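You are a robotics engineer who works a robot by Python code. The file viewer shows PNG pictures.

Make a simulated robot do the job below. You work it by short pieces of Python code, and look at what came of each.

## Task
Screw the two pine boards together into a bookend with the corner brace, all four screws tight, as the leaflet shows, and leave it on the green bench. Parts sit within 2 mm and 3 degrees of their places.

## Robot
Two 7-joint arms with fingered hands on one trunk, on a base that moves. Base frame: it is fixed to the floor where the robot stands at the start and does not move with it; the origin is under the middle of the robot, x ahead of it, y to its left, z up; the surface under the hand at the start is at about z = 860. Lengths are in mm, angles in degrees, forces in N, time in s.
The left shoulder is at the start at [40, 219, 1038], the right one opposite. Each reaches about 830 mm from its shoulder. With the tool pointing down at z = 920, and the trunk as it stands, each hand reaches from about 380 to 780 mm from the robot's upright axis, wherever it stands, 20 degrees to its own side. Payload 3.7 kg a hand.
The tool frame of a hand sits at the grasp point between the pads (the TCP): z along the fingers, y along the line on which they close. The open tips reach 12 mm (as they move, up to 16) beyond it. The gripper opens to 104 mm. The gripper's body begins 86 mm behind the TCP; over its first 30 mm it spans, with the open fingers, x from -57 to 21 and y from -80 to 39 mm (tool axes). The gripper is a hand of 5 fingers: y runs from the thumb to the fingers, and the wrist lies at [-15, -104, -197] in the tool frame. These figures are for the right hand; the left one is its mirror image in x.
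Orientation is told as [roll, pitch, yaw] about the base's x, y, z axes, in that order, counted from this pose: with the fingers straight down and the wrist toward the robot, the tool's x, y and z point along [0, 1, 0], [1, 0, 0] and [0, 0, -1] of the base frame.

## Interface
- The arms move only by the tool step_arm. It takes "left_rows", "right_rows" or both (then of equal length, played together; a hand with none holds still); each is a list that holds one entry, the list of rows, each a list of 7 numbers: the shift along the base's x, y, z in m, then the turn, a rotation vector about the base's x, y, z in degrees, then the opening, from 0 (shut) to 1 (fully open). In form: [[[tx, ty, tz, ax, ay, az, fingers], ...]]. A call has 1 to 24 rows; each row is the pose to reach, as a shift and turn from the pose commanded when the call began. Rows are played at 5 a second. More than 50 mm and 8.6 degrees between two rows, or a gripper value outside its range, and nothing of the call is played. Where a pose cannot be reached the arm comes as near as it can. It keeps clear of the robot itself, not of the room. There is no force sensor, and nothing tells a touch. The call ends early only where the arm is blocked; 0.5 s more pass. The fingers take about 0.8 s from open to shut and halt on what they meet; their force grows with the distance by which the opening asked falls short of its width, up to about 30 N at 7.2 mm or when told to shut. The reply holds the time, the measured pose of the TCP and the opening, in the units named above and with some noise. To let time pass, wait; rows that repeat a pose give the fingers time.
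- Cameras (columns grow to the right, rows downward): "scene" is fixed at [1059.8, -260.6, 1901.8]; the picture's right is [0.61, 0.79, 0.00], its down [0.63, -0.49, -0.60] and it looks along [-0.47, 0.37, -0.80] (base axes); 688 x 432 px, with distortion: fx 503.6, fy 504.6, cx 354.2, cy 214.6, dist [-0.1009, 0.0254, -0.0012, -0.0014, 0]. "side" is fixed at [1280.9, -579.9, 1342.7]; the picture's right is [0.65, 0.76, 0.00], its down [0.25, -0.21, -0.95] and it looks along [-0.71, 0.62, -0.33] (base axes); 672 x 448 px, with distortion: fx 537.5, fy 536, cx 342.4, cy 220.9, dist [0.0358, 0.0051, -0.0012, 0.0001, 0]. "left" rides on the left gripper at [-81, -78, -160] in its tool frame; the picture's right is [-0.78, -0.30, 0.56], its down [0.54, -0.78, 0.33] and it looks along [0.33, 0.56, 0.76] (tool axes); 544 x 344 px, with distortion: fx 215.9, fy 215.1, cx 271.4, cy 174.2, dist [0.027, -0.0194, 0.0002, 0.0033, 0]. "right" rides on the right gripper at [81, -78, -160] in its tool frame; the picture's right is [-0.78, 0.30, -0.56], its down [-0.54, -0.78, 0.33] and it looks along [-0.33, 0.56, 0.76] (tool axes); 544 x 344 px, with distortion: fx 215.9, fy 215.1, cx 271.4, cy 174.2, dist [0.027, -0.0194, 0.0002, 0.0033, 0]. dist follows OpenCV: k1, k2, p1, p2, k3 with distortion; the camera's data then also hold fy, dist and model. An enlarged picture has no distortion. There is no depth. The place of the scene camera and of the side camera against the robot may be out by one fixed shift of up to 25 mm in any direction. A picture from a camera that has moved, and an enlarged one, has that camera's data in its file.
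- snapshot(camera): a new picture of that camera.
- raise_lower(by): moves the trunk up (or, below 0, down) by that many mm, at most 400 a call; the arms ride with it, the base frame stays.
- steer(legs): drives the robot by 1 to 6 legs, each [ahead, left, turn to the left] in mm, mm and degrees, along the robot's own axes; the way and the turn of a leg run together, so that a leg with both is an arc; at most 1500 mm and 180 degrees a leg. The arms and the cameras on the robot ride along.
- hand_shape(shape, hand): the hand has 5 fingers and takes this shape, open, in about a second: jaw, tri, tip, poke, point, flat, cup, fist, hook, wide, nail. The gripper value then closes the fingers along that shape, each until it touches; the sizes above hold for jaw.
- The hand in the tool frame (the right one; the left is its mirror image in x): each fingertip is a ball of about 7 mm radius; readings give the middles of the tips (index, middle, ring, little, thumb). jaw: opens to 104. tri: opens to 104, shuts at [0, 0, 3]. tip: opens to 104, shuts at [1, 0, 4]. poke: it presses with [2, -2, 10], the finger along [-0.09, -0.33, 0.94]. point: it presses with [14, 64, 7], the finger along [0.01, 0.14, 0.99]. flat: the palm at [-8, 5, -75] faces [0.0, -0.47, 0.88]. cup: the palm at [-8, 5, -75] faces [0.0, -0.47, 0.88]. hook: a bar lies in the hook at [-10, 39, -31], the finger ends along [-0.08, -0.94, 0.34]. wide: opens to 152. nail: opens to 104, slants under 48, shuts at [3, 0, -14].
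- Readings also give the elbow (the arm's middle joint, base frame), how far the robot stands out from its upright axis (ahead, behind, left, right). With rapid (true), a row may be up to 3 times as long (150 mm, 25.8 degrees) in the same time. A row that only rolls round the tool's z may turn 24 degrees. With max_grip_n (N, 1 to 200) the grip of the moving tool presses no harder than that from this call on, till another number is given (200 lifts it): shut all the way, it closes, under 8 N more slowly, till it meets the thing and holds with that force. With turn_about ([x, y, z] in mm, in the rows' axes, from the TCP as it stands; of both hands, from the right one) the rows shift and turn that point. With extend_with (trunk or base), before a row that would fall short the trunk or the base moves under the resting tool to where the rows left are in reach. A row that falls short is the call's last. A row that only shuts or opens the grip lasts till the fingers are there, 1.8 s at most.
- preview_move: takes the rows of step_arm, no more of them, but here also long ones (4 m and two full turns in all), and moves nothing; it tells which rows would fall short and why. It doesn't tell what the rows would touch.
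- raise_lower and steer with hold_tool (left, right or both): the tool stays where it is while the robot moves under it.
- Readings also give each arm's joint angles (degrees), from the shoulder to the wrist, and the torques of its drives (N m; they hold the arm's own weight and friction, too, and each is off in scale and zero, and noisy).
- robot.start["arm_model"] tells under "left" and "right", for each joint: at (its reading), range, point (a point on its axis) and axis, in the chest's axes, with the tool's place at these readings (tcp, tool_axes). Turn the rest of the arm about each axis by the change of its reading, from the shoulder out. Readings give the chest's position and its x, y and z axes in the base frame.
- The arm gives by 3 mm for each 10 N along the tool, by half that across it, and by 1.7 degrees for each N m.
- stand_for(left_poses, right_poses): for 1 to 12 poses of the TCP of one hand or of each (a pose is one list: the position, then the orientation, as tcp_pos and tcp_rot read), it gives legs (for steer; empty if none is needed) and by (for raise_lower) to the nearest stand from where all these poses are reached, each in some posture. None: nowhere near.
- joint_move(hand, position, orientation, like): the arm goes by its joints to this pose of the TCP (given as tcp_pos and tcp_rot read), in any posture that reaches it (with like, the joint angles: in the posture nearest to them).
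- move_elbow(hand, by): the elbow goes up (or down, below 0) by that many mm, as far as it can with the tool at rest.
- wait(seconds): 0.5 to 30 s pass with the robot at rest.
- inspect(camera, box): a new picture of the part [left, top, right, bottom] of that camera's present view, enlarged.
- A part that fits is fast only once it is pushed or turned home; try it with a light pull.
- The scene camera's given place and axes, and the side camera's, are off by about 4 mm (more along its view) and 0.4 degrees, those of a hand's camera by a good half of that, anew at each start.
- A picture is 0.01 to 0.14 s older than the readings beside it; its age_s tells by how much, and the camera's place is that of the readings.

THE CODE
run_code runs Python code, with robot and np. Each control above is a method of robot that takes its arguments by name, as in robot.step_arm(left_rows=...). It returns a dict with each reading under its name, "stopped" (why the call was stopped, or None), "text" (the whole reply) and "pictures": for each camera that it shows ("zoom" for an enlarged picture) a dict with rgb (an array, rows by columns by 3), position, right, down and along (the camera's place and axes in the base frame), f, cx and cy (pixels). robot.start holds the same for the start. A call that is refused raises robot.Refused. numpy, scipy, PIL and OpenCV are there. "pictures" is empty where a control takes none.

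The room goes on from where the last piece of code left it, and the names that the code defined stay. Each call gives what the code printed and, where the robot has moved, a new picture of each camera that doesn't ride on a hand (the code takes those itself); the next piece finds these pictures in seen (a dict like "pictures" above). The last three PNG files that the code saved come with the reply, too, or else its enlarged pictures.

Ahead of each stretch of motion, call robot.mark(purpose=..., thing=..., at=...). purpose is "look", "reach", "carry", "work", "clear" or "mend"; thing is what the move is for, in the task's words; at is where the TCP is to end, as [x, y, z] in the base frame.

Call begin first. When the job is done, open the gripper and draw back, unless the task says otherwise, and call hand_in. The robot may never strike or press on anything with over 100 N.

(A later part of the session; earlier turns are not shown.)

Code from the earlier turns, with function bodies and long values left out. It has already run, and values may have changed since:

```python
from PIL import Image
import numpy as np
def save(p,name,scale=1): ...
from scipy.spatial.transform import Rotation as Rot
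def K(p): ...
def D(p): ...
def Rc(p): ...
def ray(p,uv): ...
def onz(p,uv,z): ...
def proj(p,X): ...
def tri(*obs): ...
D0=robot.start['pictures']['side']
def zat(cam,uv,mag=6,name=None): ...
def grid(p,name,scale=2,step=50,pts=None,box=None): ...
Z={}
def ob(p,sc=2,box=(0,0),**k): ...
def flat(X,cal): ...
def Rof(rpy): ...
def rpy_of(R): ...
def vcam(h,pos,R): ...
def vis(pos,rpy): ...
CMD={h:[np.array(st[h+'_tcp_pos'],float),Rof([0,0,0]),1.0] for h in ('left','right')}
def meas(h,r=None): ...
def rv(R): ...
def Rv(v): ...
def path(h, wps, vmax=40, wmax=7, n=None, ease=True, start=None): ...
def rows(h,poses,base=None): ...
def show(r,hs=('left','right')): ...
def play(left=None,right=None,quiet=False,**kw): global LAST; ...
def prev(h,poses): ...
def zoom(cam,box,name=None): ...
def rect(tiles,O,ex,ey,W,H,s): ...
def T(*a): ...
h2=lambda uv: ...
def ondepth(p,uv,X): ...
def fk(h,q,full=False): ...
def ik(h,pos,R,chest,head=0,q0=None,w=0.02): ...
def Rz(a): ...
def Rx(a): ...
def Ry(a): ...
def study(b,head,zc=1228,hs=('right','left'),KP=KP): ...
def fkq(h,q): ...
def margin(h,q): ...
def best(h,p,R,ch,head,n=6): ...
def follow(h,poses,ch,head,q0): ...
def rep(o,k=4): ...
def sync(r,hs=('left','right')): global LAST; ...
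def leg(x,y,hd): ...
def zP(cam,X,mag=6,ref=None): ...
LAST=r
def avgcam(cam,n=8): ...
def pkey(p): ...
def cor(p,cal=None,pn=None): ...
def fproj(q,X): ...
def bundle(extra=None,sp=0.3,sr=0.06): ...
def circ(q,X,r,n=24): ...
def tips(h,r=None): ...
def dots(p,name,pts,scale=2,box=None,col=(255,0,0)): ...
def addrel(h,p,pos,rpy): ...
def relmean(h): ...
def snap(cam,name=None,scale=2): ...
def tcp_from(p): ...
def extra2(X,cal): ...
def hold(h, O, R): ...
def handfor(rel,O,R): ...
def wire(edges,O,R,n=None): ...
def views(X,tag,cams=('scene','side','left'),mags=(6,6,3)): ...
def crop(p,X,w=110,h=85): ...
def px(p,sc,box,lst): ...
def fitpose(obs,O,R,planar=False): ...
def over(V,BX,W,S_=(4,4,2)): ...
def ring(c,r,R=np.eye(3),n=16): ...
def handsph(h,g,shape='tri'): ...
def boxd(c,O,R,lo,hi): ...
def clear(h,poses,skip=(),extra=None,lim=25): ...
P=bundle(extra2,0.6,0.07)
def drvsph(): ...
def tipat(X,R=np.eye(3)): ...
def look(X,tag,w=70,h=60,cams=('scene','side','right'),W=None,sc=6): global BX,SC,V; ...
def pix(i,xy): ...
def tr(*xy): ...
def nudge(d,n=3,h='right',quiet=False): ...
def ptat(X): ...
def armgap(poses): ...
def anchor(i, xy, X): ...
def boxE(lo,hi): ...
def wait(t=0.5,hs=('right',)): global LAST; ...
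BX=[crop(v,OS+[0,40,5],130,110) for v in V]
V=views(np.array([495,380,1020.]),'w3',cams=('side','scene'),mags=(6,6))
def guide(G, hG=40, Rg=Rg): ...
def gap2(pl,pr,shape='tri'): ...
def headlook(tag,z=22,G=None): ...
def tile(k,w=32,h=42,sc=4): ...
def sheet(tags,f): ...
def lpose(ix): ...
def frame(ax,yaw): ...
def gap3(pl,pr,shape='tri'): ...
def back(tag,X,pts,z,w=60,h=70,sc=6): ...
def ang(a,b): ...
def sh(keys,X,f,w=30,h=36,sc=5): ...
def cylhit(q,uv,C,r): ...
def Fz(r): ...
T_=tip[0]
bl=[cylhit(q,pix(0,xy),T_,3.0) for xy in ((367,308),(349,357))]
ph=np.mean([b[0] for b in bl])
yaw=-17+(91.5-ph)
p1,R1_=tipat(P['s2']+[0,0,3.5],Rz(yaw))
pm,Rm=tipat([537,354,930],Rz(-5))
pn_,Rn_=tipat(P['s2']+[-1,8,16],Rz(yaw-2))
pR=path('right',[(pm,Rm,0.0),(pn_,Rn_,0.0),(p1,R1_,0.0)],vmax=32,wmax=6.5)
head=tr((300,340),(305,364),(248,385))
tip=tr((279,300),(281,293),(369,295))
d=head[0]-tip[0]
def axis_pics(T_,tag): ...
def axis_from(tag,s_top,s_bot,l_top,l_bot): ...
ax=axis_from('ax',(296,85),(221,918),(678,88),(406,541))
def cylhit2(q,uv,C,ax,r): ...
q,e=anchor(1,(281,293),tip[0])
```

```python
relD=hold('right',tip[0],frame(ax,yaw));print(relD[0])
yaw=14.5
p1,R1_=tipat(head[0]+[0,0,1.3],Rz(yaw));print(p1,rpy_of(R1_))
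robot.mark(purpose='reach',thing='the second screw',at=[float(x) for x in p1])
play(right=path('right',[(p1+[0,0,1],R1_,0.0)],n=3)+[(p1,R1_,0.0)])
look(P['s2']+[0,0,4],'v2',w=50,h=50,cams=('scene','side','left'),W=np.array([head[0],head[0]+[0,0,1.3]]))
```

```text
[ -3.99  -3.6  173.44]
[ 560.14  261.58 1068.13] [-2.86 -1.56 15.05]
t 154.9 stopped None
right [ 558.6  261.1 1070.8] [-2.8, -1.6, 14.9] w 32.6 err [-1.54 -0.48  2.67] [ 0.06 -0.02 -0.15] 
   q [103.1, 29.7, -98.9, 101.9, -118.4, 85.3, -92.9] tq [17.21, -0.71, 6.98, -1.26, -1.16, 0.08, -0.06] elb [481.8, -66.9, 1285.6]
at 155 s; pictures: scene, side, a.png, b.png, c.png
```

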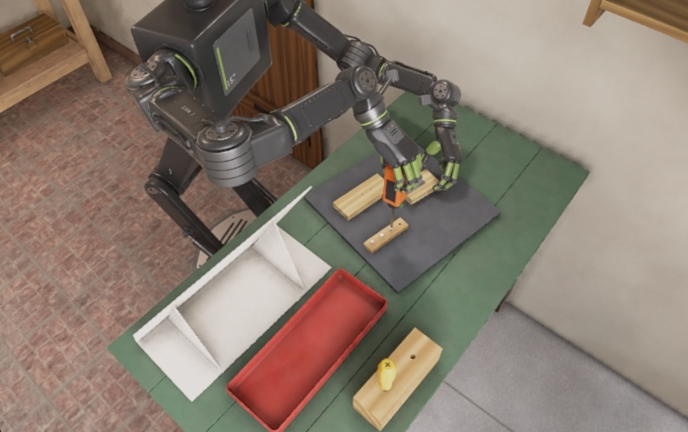

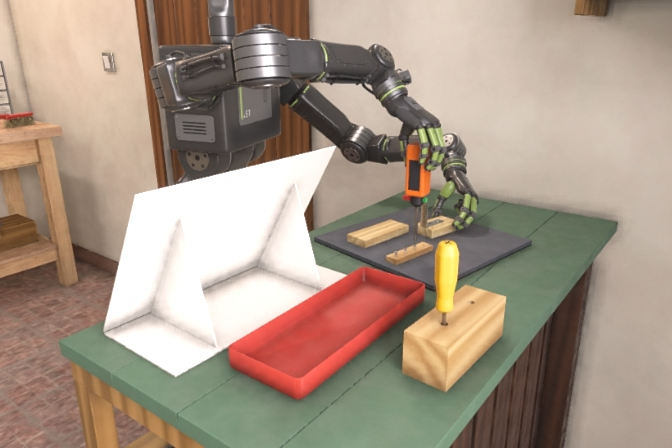

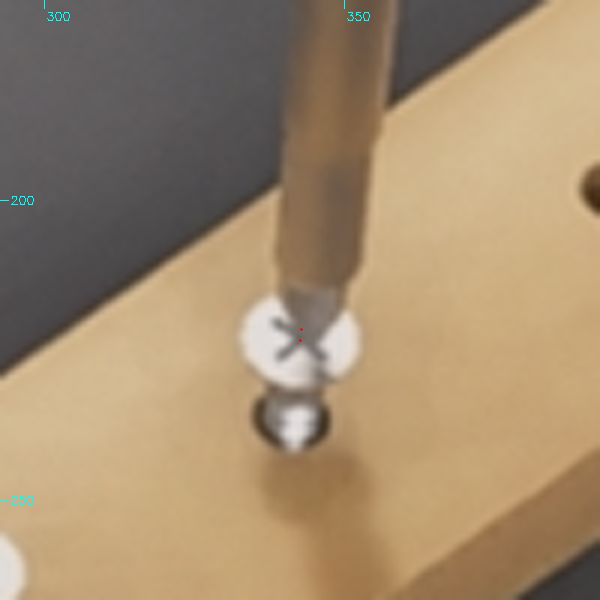

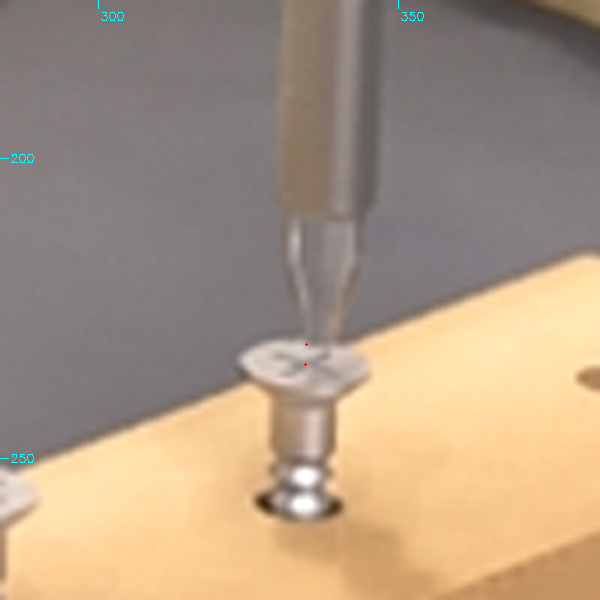

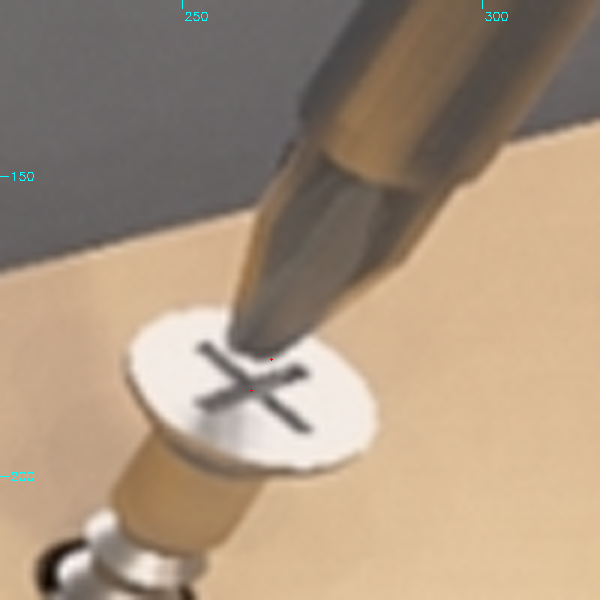

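```python
head=tr((300,340),(305,364),(252,388));tip=tr((311,337),(321,350),(255,345));d=head[0]-tip[0];print(head,tip,d)
p,R,g=CMD['right'];dd=np.r_[d[:2],0]
r=play(right=[(p+dd+[0,0,dz],R,0.0) for dz in (0,d[2]-0.5,d[2]-2.5)])
look(P['s2']+[0,0,4],'v3',w=50,h=50,cams=('scene','side','left'))
```

```text
(array([564.51, 249.65, 893.8 ]), [0.0, 0.0, 0.0]) (array([565.4 , 249.78, 894.99]), [0.0, 0.2, 0.2]) [-0.89 -0.13 -1.19]
t 155.9 stopped None
right [ 558.6  262.5 1067.2] [-2.8, -1.7, 15.1] w 32.6 err [-0.65  1.05  2.76] [ 0.09 -0.12  0.05] 
   q [102.8, 29.6, -99.1, 102.0, -118.8, 85.1, -92.7] tq [16.65, 0.02, 6.58, -1.07, -1.02, -0.02, -0.08] elb [481.6, -63.7, 1286.0]
at 156 s; pictures: scene, side, a.png, b.png, c.png
```

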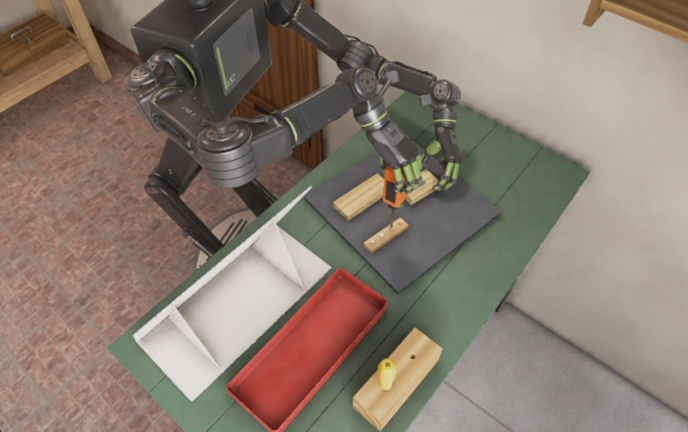

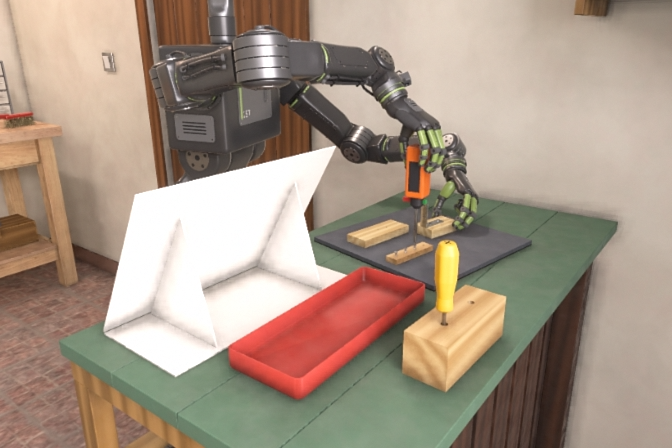

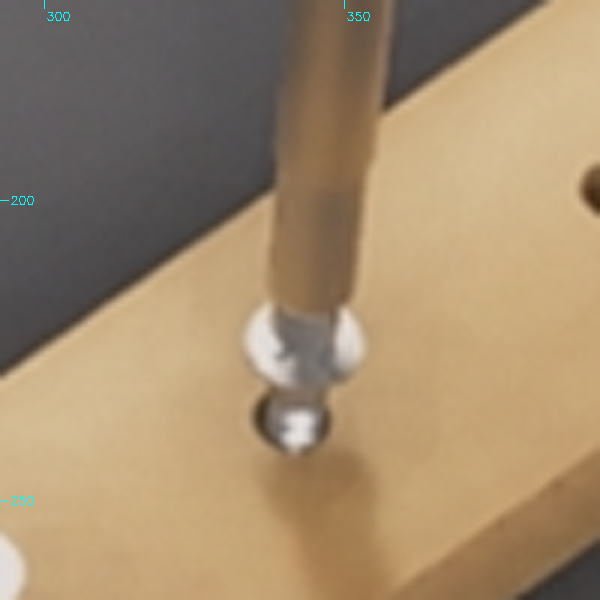

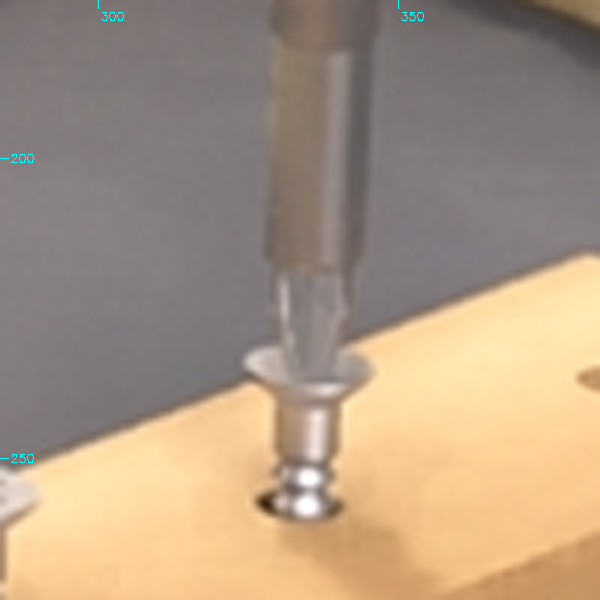

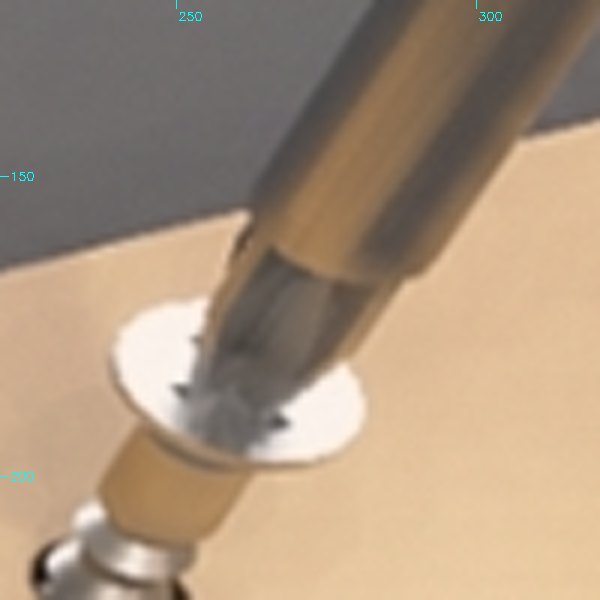

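```python
T2=head[0]+[0.3,0.1,-2.2]
relD=hold('right',T2,Rz(yaw))
SL=13.8
def tp(X,y=None): 
    p,R=tipat(X,Rz(yaw if y is None else y));return (p,R,0.0)
G2=np.array([501.4,404.0,894.3])
pR=path('right',[tp(T2+[0,0,5])],n=1)+[tp(T2+[0,0,12])]
pR+=path('right',[tp(T2+[-4,12,26]),tp([533,352,928]),tp(G2+[3,-3,SL+14]),tp(G2+[0,0,SL+5])],vmax=30,start=pR[-1])
clear('right',pR,extra=drvsph());gap2([tuple(CMD['left'])],pR);prev('right',pR);print(len(pR))
robot.mark(purpose='carry',thing='the second screw',at=[float(x) for x in pR[-1][0]])
play(right=pR)
W=np.array([G2+[0,0,z_] for z_ in (0,3.2,13.4,25)])
look(G2+[0,0,11],'v4',w=55,h=60,cams=('scene','side','left'),W=W)
```

```text
clearance right {'mat': (21.8, 0, [-4.166858485979197, -2.3547904073964117, 172.26019317611141]), 'strip': (1.1, 0, [-4.166858485979197, -2.3547904073964117, 172.26019317611141]), 'brace': (18.0, 6, [-5.112881817642583, -1.836379218781774, 153.290841851001]), 'short': (17.9, 9, [-4.166858485979197, -2.3547904073964117, 172.26019317611141])}
gap (np.float64(34.9), 9, (np.int64(9), np.int64(25)))
every row is in reach
right fingertips at the last pose, as now bent (base frame): [[518.0, 429.0, 1084.0], [525.0, 412.0, 1085.0], [530.0, 397.0, 1090.0], [527.0, 381.0, 1102.0], [474.0, 405.0, 1085.0]]
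10
t 159.0 stopped None
right [ 495.2  415.6 1086.9] [-2.8, -1.7, 15.0] w 32.5 err [-0.64 -0.1   0.96] [ 0.09 -0.12 -0.05] 
   q [102.9, 0.1, -96.6, 74.9, -114.7, 88.3, -91.8] tq [19.08, 1.46, 6.06, -1.58, -1.11, 0.09, -0.06] elb [431.5, 87.9, 1293.6]
at 159 s; pictures: scene, side, a.png, b.png, c.png
```

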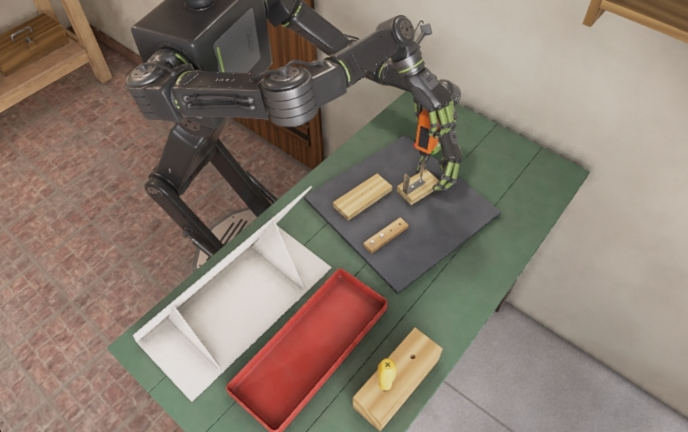

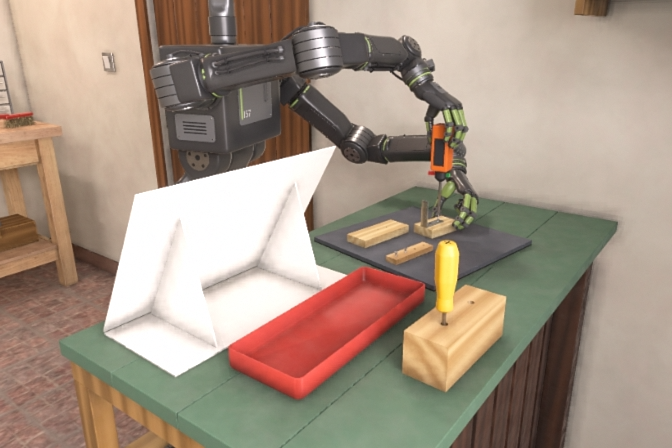

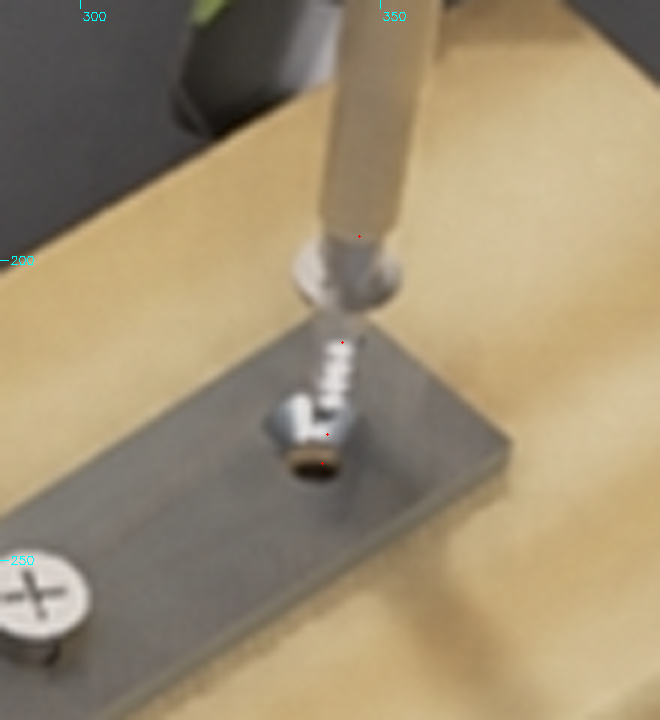

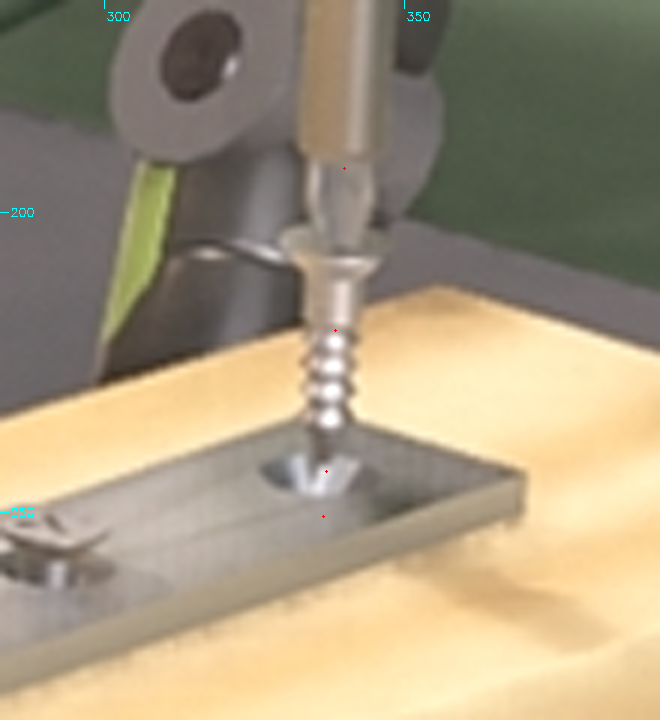

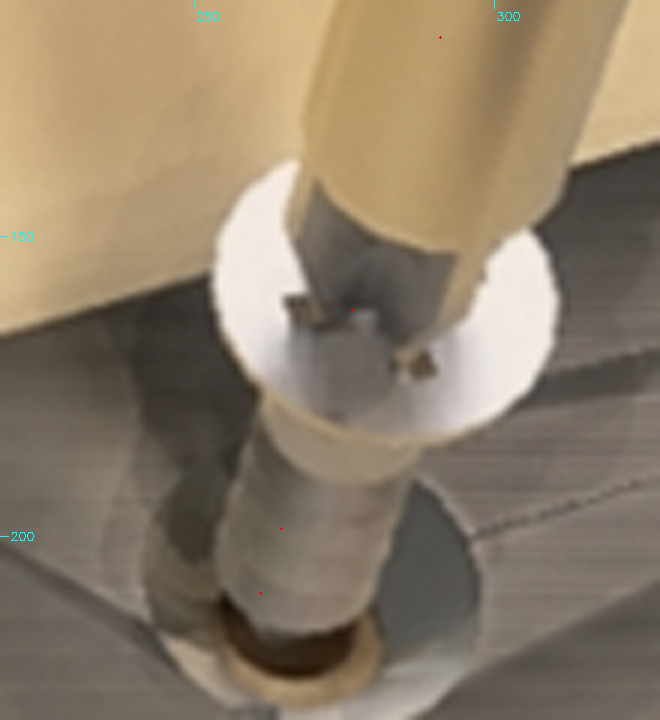

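```python
hd=tr((348,272),(335,246),(385,298));print('head',hd)
hs=onz(cor(V[0]),pix(0,(314,466)),894.3);print('hole scene',hs)
ck=tr((311,428),(320,474),(313,592));print('csk',ck)
print('hole 2cam',tr((314,466),None,(297,628)))
print('point side',tr((330,425),(323,462)))
print(tr((348,272),(335,246)),tr((311,428),(320,474)))
```

```text
head (array([499.37, 405.51, 912.71]), [0.2, 0.4, 0.5])
hole scene [501.25 403.35 894.3 ]
csk (array([500.1 , 404.01, 896.97]), [0.2, 0.6, 0.4])
hole 2cam (array([500.71, 403.5 , 893.72]), [0.3, 0.3])
point side (array([501.01, 404.37, 897.98]), [0.2, 0.2])
(array([499.87, 405.32, 913.05]), [0.1, 0.1]) (array([500.34, 404.03, 897.08]), [0.4, 0.4])
at 159 s; pictures: none, as the robot has not moved
```

```python
G2=np.array([500.8,403.6,894.3]);W=np.array([G2+[0,0,z_] for z_ in (0,3.2,13.4,25)])
p,R,g=CMD['right'];dd=np.array([0.9,-1.5,0])
robot.mark(purpose='carry',thing='the second screw',at=[float(x) for x in p+dd+[0,0,-5.8]])
r=play(right=[(p+dd+[0,0,dz],R,0.0) for dz in (-0.5,-3,-5.8)]);print(Fz(r))
look(G2+[0,0,11],'v5',w=55,h=60,cams=('scene','side','left'),W=W)
```

```text
t 159.9 stopped None
right [ 495.5  415.2 1082.7] [-2.8, -1.7, 15.0] w 32.5 err [-1.24  1.    2.56] [ 0.09 -0.12 -0.05] 
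   q [102.6, 0.3, -96.9, 75.3, -115.0, 88.1, -91.5] tq [16.96, 0.43, 5.04, -1.28, -0.65, 0.16, -0.08] elb [432.3, 88.3, 1290.8]
4.3
at 160 s; pictures: scene, side, a.png, b.png, c.png
```

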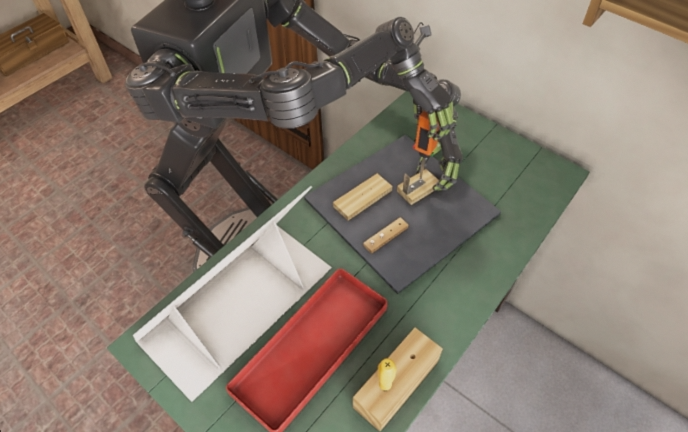

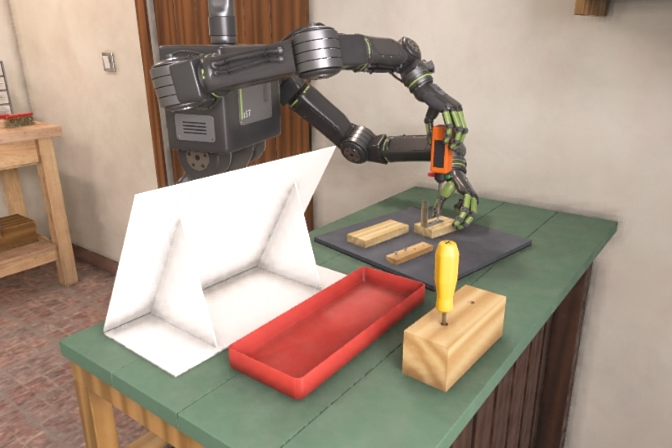

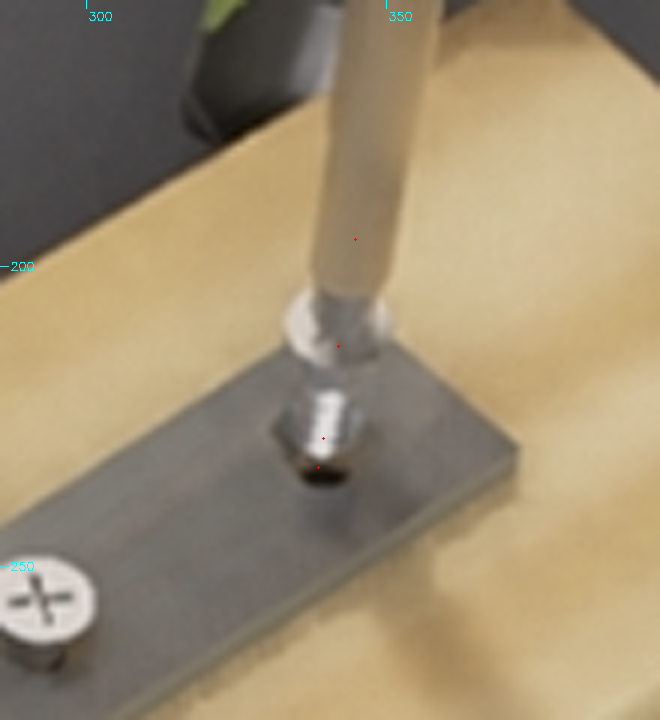

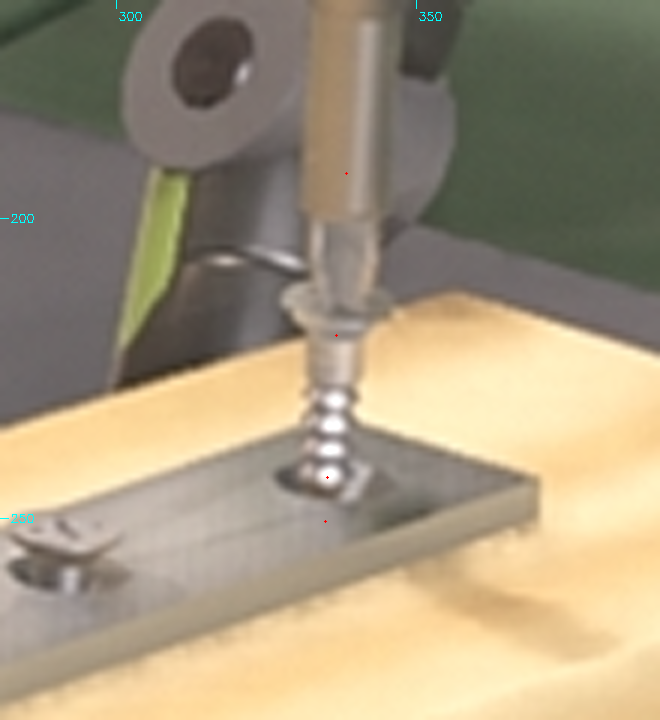

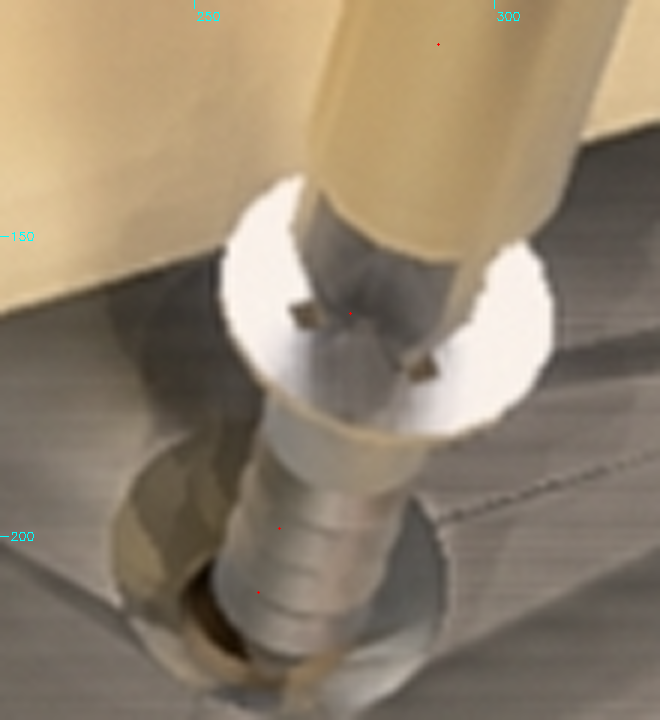

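```python
hd=tr((338,327),(338,306),(387,304));print('head',hd,tr((338,327),(338,306)))
print('hole scene',onz(cor(V[0]),pix(0,(322,471)),894.3),'left',onz(cor(V[2]),pix(2,(262,605)),894.3))
print('csk',tr((320,433),(334,480),(280,565)))
print('point left',onz(cor(V[2]),pix(2,(283,655)),894.0),'scene',onz(cor(V[0]),pix(0,(318,462)),894.0))
```

```text
head (array([500.31, 403.65, 909.48]), [0.2, 0.4, 0.5]) (array([500.81, 403.44, 909.83]), [0.1, 0.1])
hole scene [501.27 403.53 894.3 ] left [500.42 403.66 894.3 ]
csk (array([500.29, 404.09, 897.08]), [0.2, 0.6, 0.3])
point left [499.09 403.63 894.  ] scene [500.28 404.08 894.  ]
at 160 s; pictures: none, as the robot has not moved
```

```python
p,R,g=CMD['right'];dd=np.array([0.9,-0.1,0])
robot.mark(purpose='mend',thing='set the second screw\'s point in the pilot hole',at=[float(x) for x in p+dd])
r=play(right=[(p+[0,0,3.0],R,0.0),(p+dd+[0,0,3.3],R,0.0),(p+dd+[0,0,3.3],R,0.0),(p+dd+[0,0,1.5],R,0.0),(p+dd+[0,0,-0.2],R,0.0)]);print(Fz(r))
look(G2+[0,0,11],'v6',w=55,h=60,cams=('scene','side','left'),W=W)
```

```text
t 161.2 stopped None
right [ 495.8  414.3 1081.1] [-2.8, -1.7, 15.0] w 32.6 err [-1.84  0.2   1.16] [ 0.09 -0.12 -0.05] 
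   q [102.5, 0.4, -97.0, 75.5, -115.1, 88.0, -91.4] tq [18.76, 0.76, 6.06, -0.95, -1.19, 0.05, 0.01] elb [430.5, 85.6, 1290.3]
0.5
at 161 s; pictures: scene, side, a.png, b.png, c.png
```

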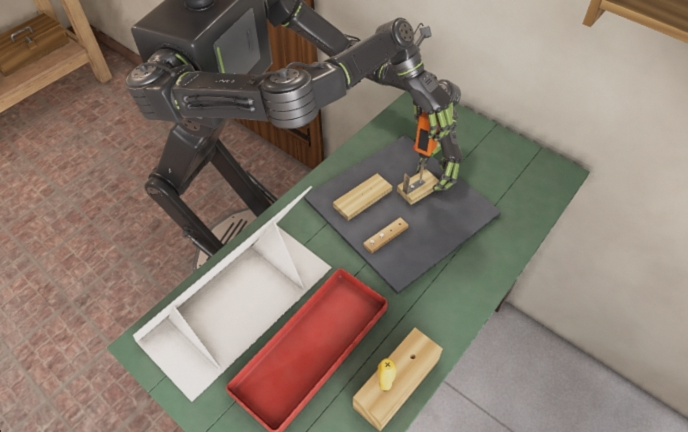

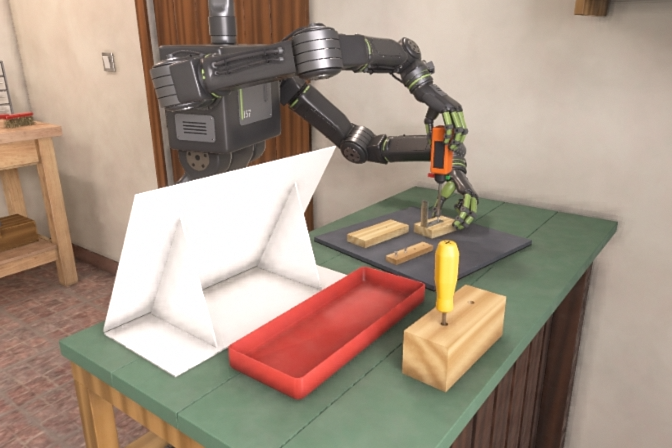

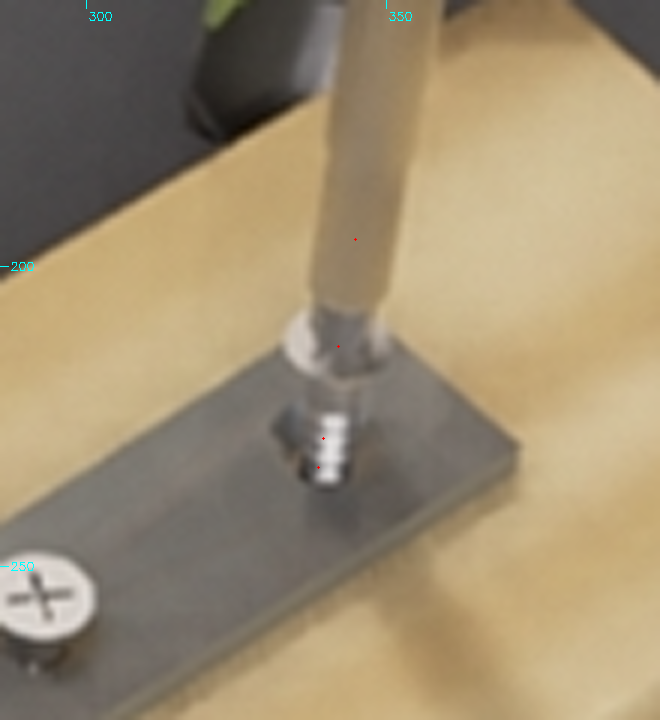

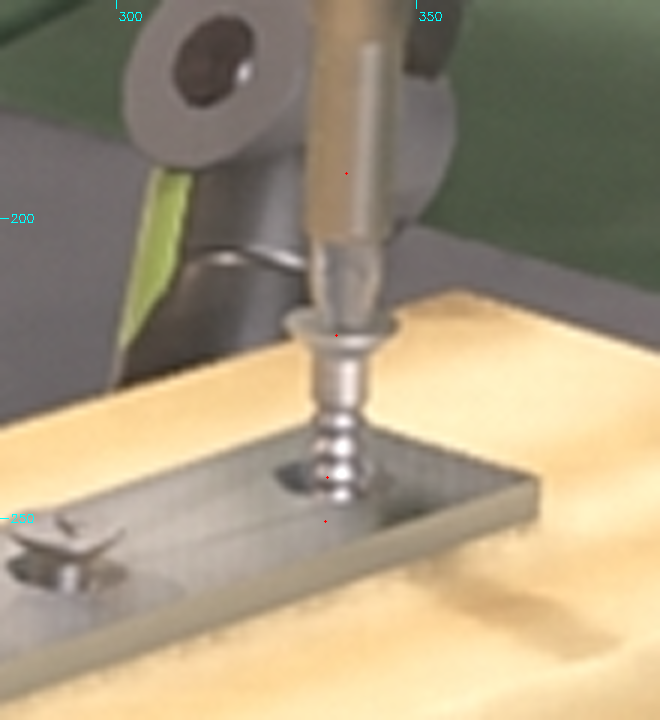

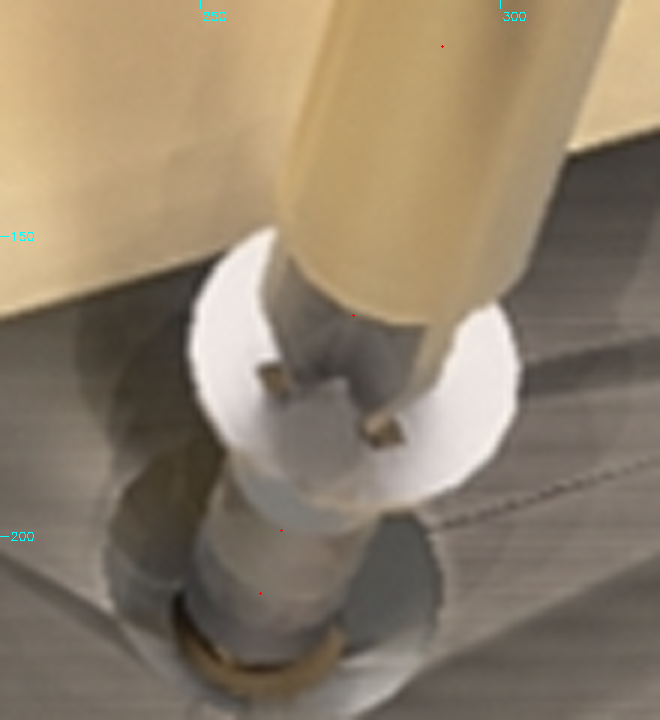

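```python
import cv2
hd=tr((339,343),(343,327),(355,368))[0];G2=np.array([501.0,403.75,894.3]);print(hd-G2)
def nose_ref(T_):
    a=zP('side',T_+[0,0,60],4,D0);u=proj(cor(a),T_+[0,0,92])[0];s=proj(cor(a),T_+[0,0,91])[0][1]-u[1]
    x,y=int(u[0]),int(u[1]);tm=a['rgb'][y-22:y+16,x-30:x+30].copy()
    return dict(T=T_,tm=tm,x=x,y=y,s=s,a=a)
def nose_adv(N):
    a=zP('side',N['T']+[0,0,60],4,D0);x,y=N['x'],N['y'];im=a['rgb'][y-34:y+50,x-42:x+42]
    m=cv2.matchTemplate(im,N['tm'],cv2.TM_CCOEFF_NORMED);j,i=np.unravel_index(m.argmax(),m.shape)
    dj=0
    if 0<j<m.shape[0]-1: dj=0.5*(m[j-1,i]-m[j+1,i])/(m[j-1,i]-2*m[j,i]+m[j+1,i])
    return (j+dj-12)/N['s'],float(m.max()),a
def drive(G,ff,q1=19.0,need=10.6,defl=14.5,maxc=6,first=True,tip0=11.3):
    global LOG
    p,R,_=CMD['right'];p=p.copy();ff=np.r_[ff,0]
    N=nose_ref(G+[0,0,tip0]);LOG=[]
    F=lambda r:round((q1-r['right_joint torques'][0])/0.47,1)
    rows_=[(p+ff*0.7+[0,0,-3.5],R,0.0),(p+ff+[0,0,-defl],R,0.0),(p+ff+[0,0,-defl-0.6],R,0.0),(p+ff+[0,0,-defl-1.2],R,0.0)]
    z=-defl-1.2;last=0
    for c in range(maxc):
        r=play(right=rows_,quiet=True);adv,sc_,a=nose_adv(N);LOG.append(a)
        print(c,'t',r['time_s'],'F',F(r),'adv',round(adv,2),round(sc_,2),'z',r['right_tcp_pos'],r['right_tcp_rot'],r['right_joint torques'][4:])
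        if r['stopped']: break
        if c>=1 and adv-last<0.45: break
        last=adv
        zt=-(defl+1.5)-min(adv+2.5,need)
        rows_=[(p+ff+[0,0,z+(zt-z)*k],R,0.0) for k in (0.5,0.8,1.0)];z=zt
    return p+ff,R,adv
robot.mark(purpose='work',thing='drive the second screw tight',at=[float(x) for x in CMD['right'][0]+[0,0,-12]])
ff=(G2-hd)[:2]*0.8+[0.5,0.3];print(ff)
pb,Rb,adv=drive(G2,ff,defl=15,need=11)
if adv>7: play(right=[(pb+[0,0,z],Rb,0.0) for z in (-12,-6,2)])
else: play(right=[(pb+[0,0,-adv*0.5-0.5],Rb,0.0)])
look(G2+[0,0,11],'v7',w=55,h=60,cams=('scene','side','left'),W=W)
Image.fromarray(np.hstack([a['rgb'][100:380,280:400] for a in LOG])).resize((360*len(LOG),840),Image.BICUBIC).save('a.png')
```

```text
[-0.84  0.53 13.22]
[ 1.17 -0.13]
0 t 162.5 F 25.4 adv 1.48 0.96 z [498.8, 414.8, 1078.5] [-2.6, -2.2, 15.1] [1.26, 0.27, -0.09]
1 t 164.0 F 32.4 adv 2.1 0.92 z [496.8, 415.7, 1077.8] [-2.5, -2.3, 15.1] [2.0, 0.35, -0.13]
2 t 165.6 F 31.0 adv 1.61 0.93 z [496.7, 414.9, 1075.7] [-2.5, -2.2, 15.0] [1.56, 0.41, -0.2]
t 166.6 stopped None
right [ 498.   414.2 1080.3] [-3.0, -1.6, 15.2] w 34.0 err [-0.81  0.23  1.67] [-0.13 -0.07  0.14] 
   q [102.5, 0.5, -97.3, 75.3, -115.0, 87.7, -91.6] tq [19.52, 1.69, 6.45, -1.17, -1.17, 0.19, 0.01] elb [433.2, 84.7, 1293.4]
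at 167 s; pictures: scene, side, b.png, c.png, a.png
```

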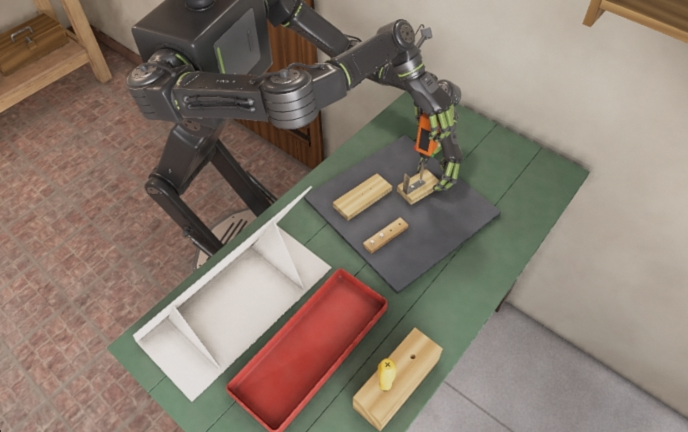

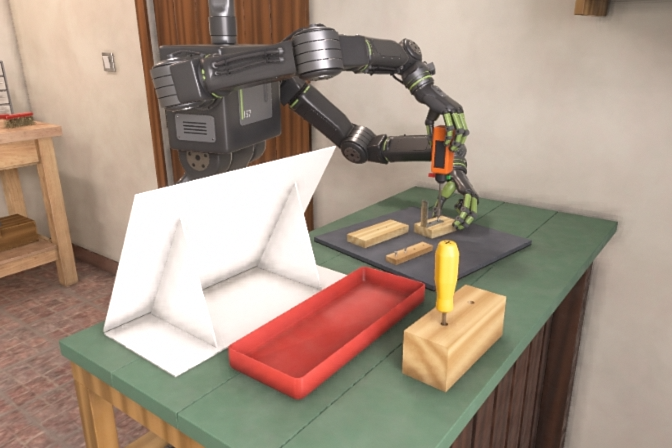

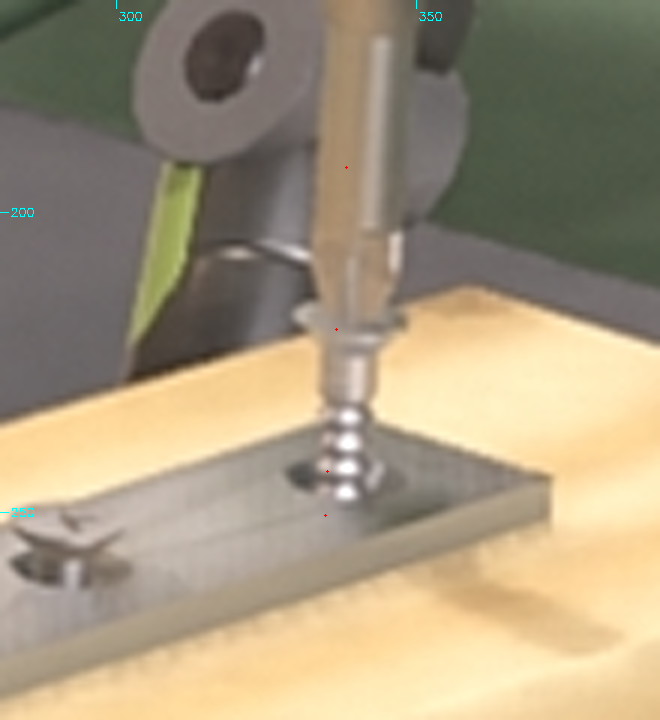

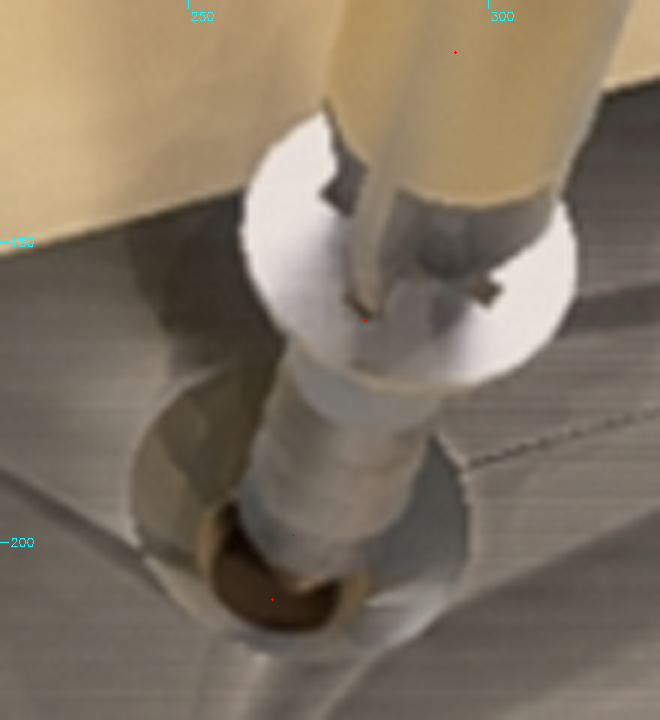

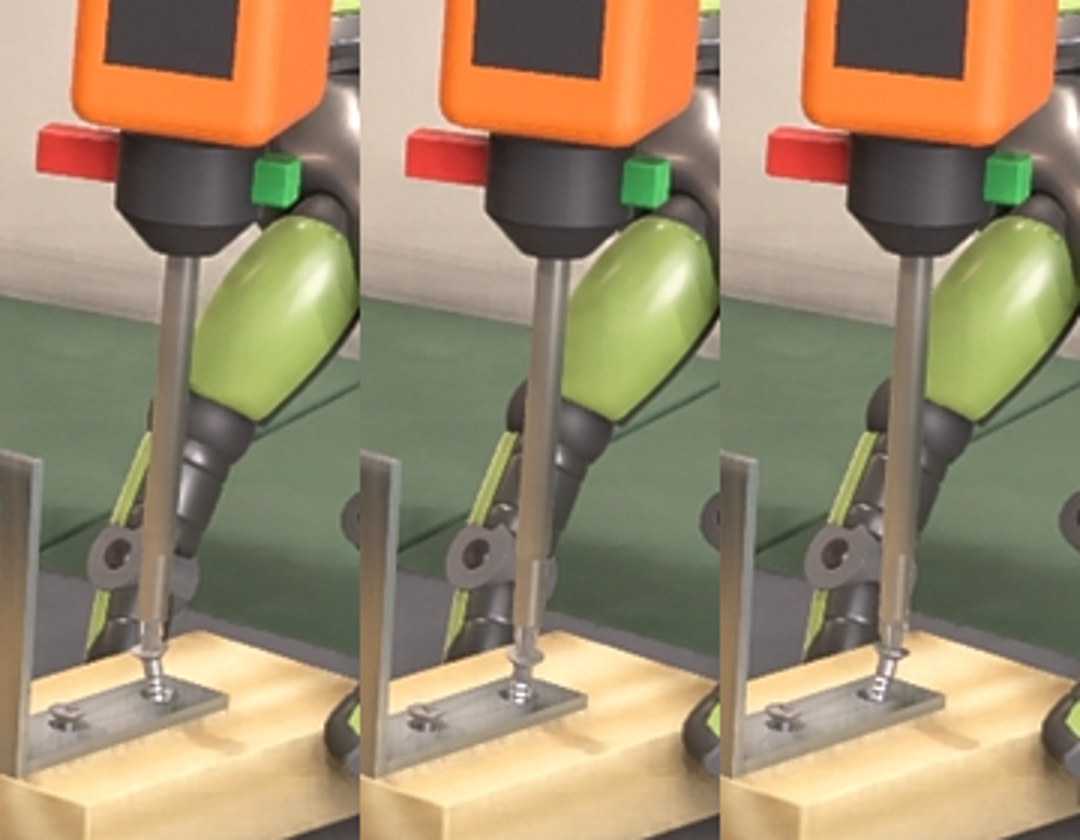

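```python
V[0]=Z['v7scene'];dots(V[0],'a.png',proj(cor(V[0]),W),scale=6,box=BX[0])
print(LAST['right_fingertips'],LAST['right_tcp_pos'],CMD['right'][0])
Vk,BXk=V,BX
a=zP('side',G2+[0,0,55],6,D0);b=zP('left',G2+[0,0,50],2);Z['aySide']=a
Wv=np.array([G2+[0,0,z] for z in (14,40,60,80,95)])
dots(a,'b.png',proj(cor(a),Wv),scale=4,box=(276,104,396,344));dots(b,'c.png',proj(cor(b),Wv),scale=2);Z['ayside']=a;Z['ayleft']=b
```

```text
[[6.7, 25.6, 3.4], [-10.0, 28.6, 4.7], [-27.7, 30.1, 0.3], [-43.1, 23.8, -12.3], [-3.4, -24.6, 2.1]] [498.0, 414.2, 1080.3] [ 498.81  413.97 1078.63]
at 167 s; pictures: a.png, b.png, c.png
```

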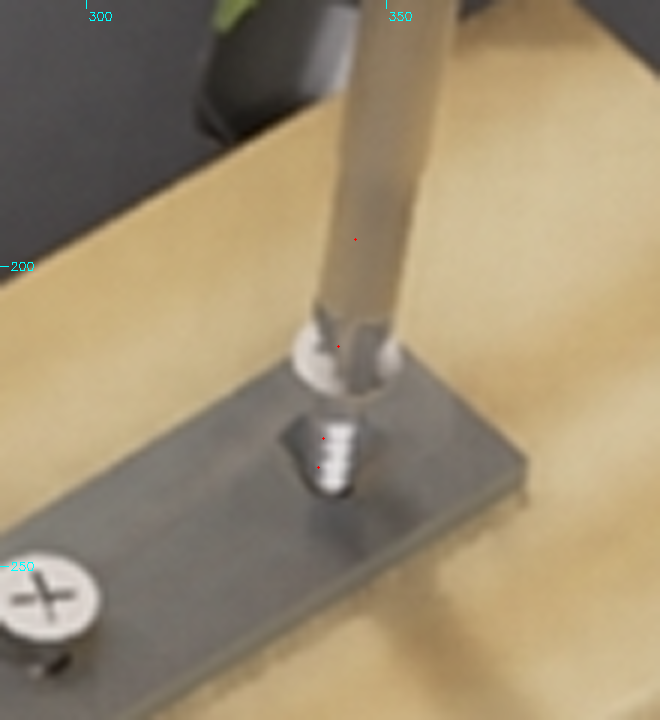

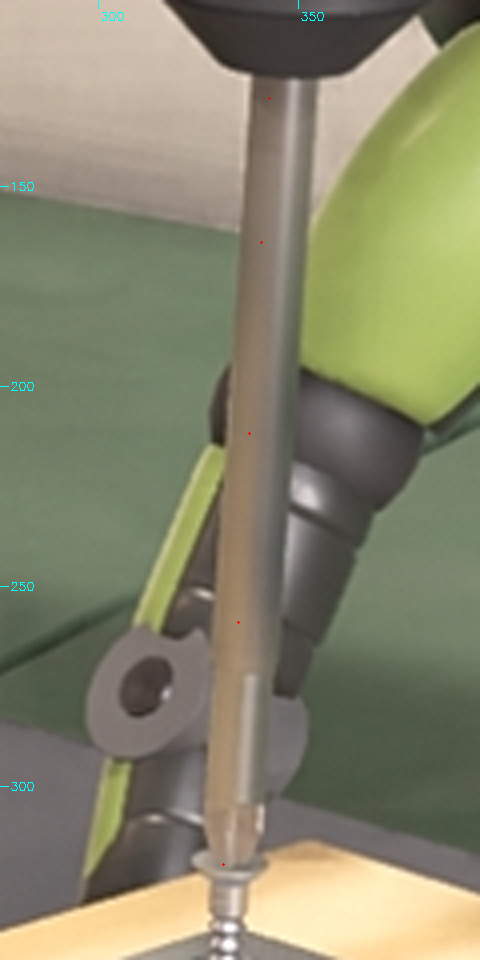

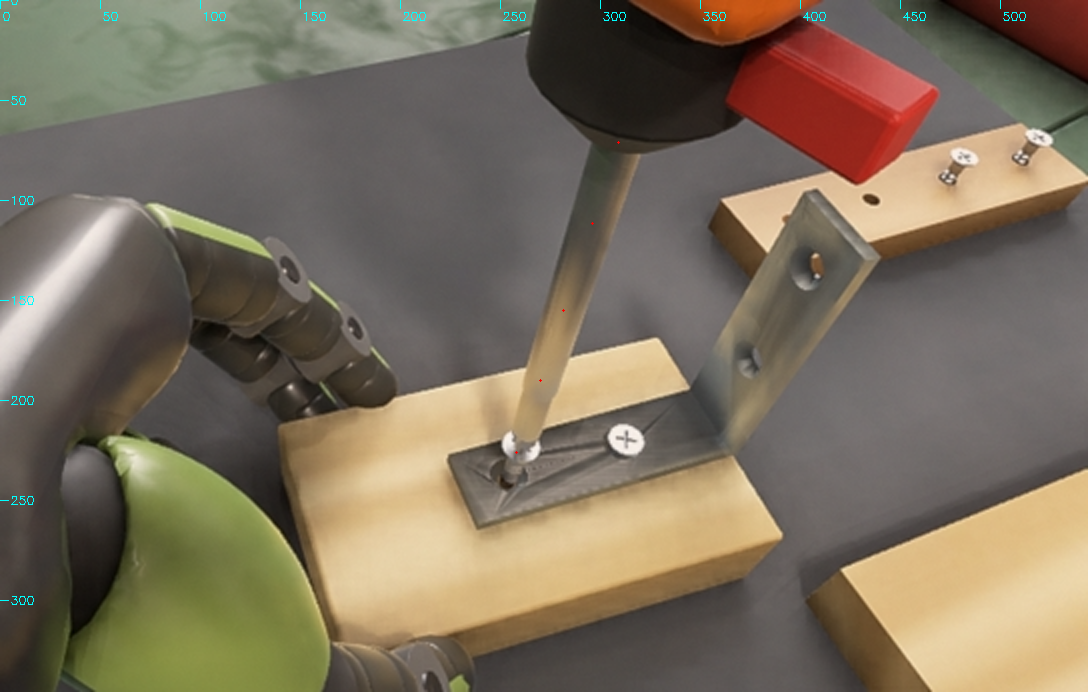

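```python
V,BX=Vk,BXk
hd=tr((348,357),(351,320),(410,250));print(hd,tr((348,357),(351,320)))
ck=tr((328,443),(343,478),(301,505));print(ck,onz(cor(V[0]),pix(0,(331,482)),894.3),onz(cor(V[2]),pix(2,(275,575)),894.3))
ax=axis_from('ay',(284,85),(230,865),(616,152),(520,447))
G2=np.array([501.9,403.5,894.3]);W=np.array([G2+[0,0,z_] for z_ in (0,3.2,13.4,25)])
def under(T_now,T_new,yaw,off=(-0.5,-4.0)):
    # hand pose that puts the bit tip at T_new, vertically under the neutral point of the grip
    p,R,_=CMD['right'];v=T_now-p;L=np.linalg.norm(v)
    R=Rz(yaw-rpy_of(R)[2])@R;v=Rz(yaw-rpy_of(CMD['right'][1])[2])@v
    h=Rz(yaw)@np.array([off[0],off[1],0]);v2=np.r_[h[:2],-np.sqrt(L*L-h@h)]
    k=np.cross(v,v2)/L/L;dR=Rot.from_rotvec(k).as_matrix()
    return np.array(T_new)-v2,dR@R
Tn=hd[0]-[0,0,2.2]
p1,R1_=under(Tn,np.r_[G2[:2],894.3+11.5],15.05);print(p1,rpy_of(R1_),CMD['right'][0])
robot.mark(purpose='mend',thing='line the push up with the second screw',at=[float(x) for x in p1])
r=play(right=path('right',[(p1,R1_,0.0)],n=4));print(Fz(r))
look(G2+[0,0,11],'v8',w=55,h=60,cams=('scene','side','left'),W=W)
```

```text
(array([502.32, 402.61, 908.78]), [0.3, 0.4, 0.7]) (array([502.89, 402.48, 909.13]), [0.0, 0.0])
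(array([501.7 , 403.39, 897.5 ]), [0.3, 0.5, 0.4]) [502.45 403.33 894.3 ] [501.39 403.25 894.3 ]
tilt x,y [ 0.85 -0.3 ]
[ 501.34  407.49 1078.22] [-0.23 -1.25 14.97] [ 498.81  413.97 1078.63]
t 167.6 stopped None
right [ 499.7  406.9 1080.1] [-0.1, -1.3, 14.9] w 33.9 err [-1.64 -0.59  1.88] [ 0.14 -0.02 -0.07] 
   q [102.2, 3.6, -96.6, 78.9, -115.5, 86.2, -89.6] tq [18.61, 0.8, 6.68, -1.11, -1.1, -0.03, -0.02] elb [439.5, 73.6, 1288.9]
0.8
at 168 s; pictures: scene, side, a.png, b.png, c.png
```

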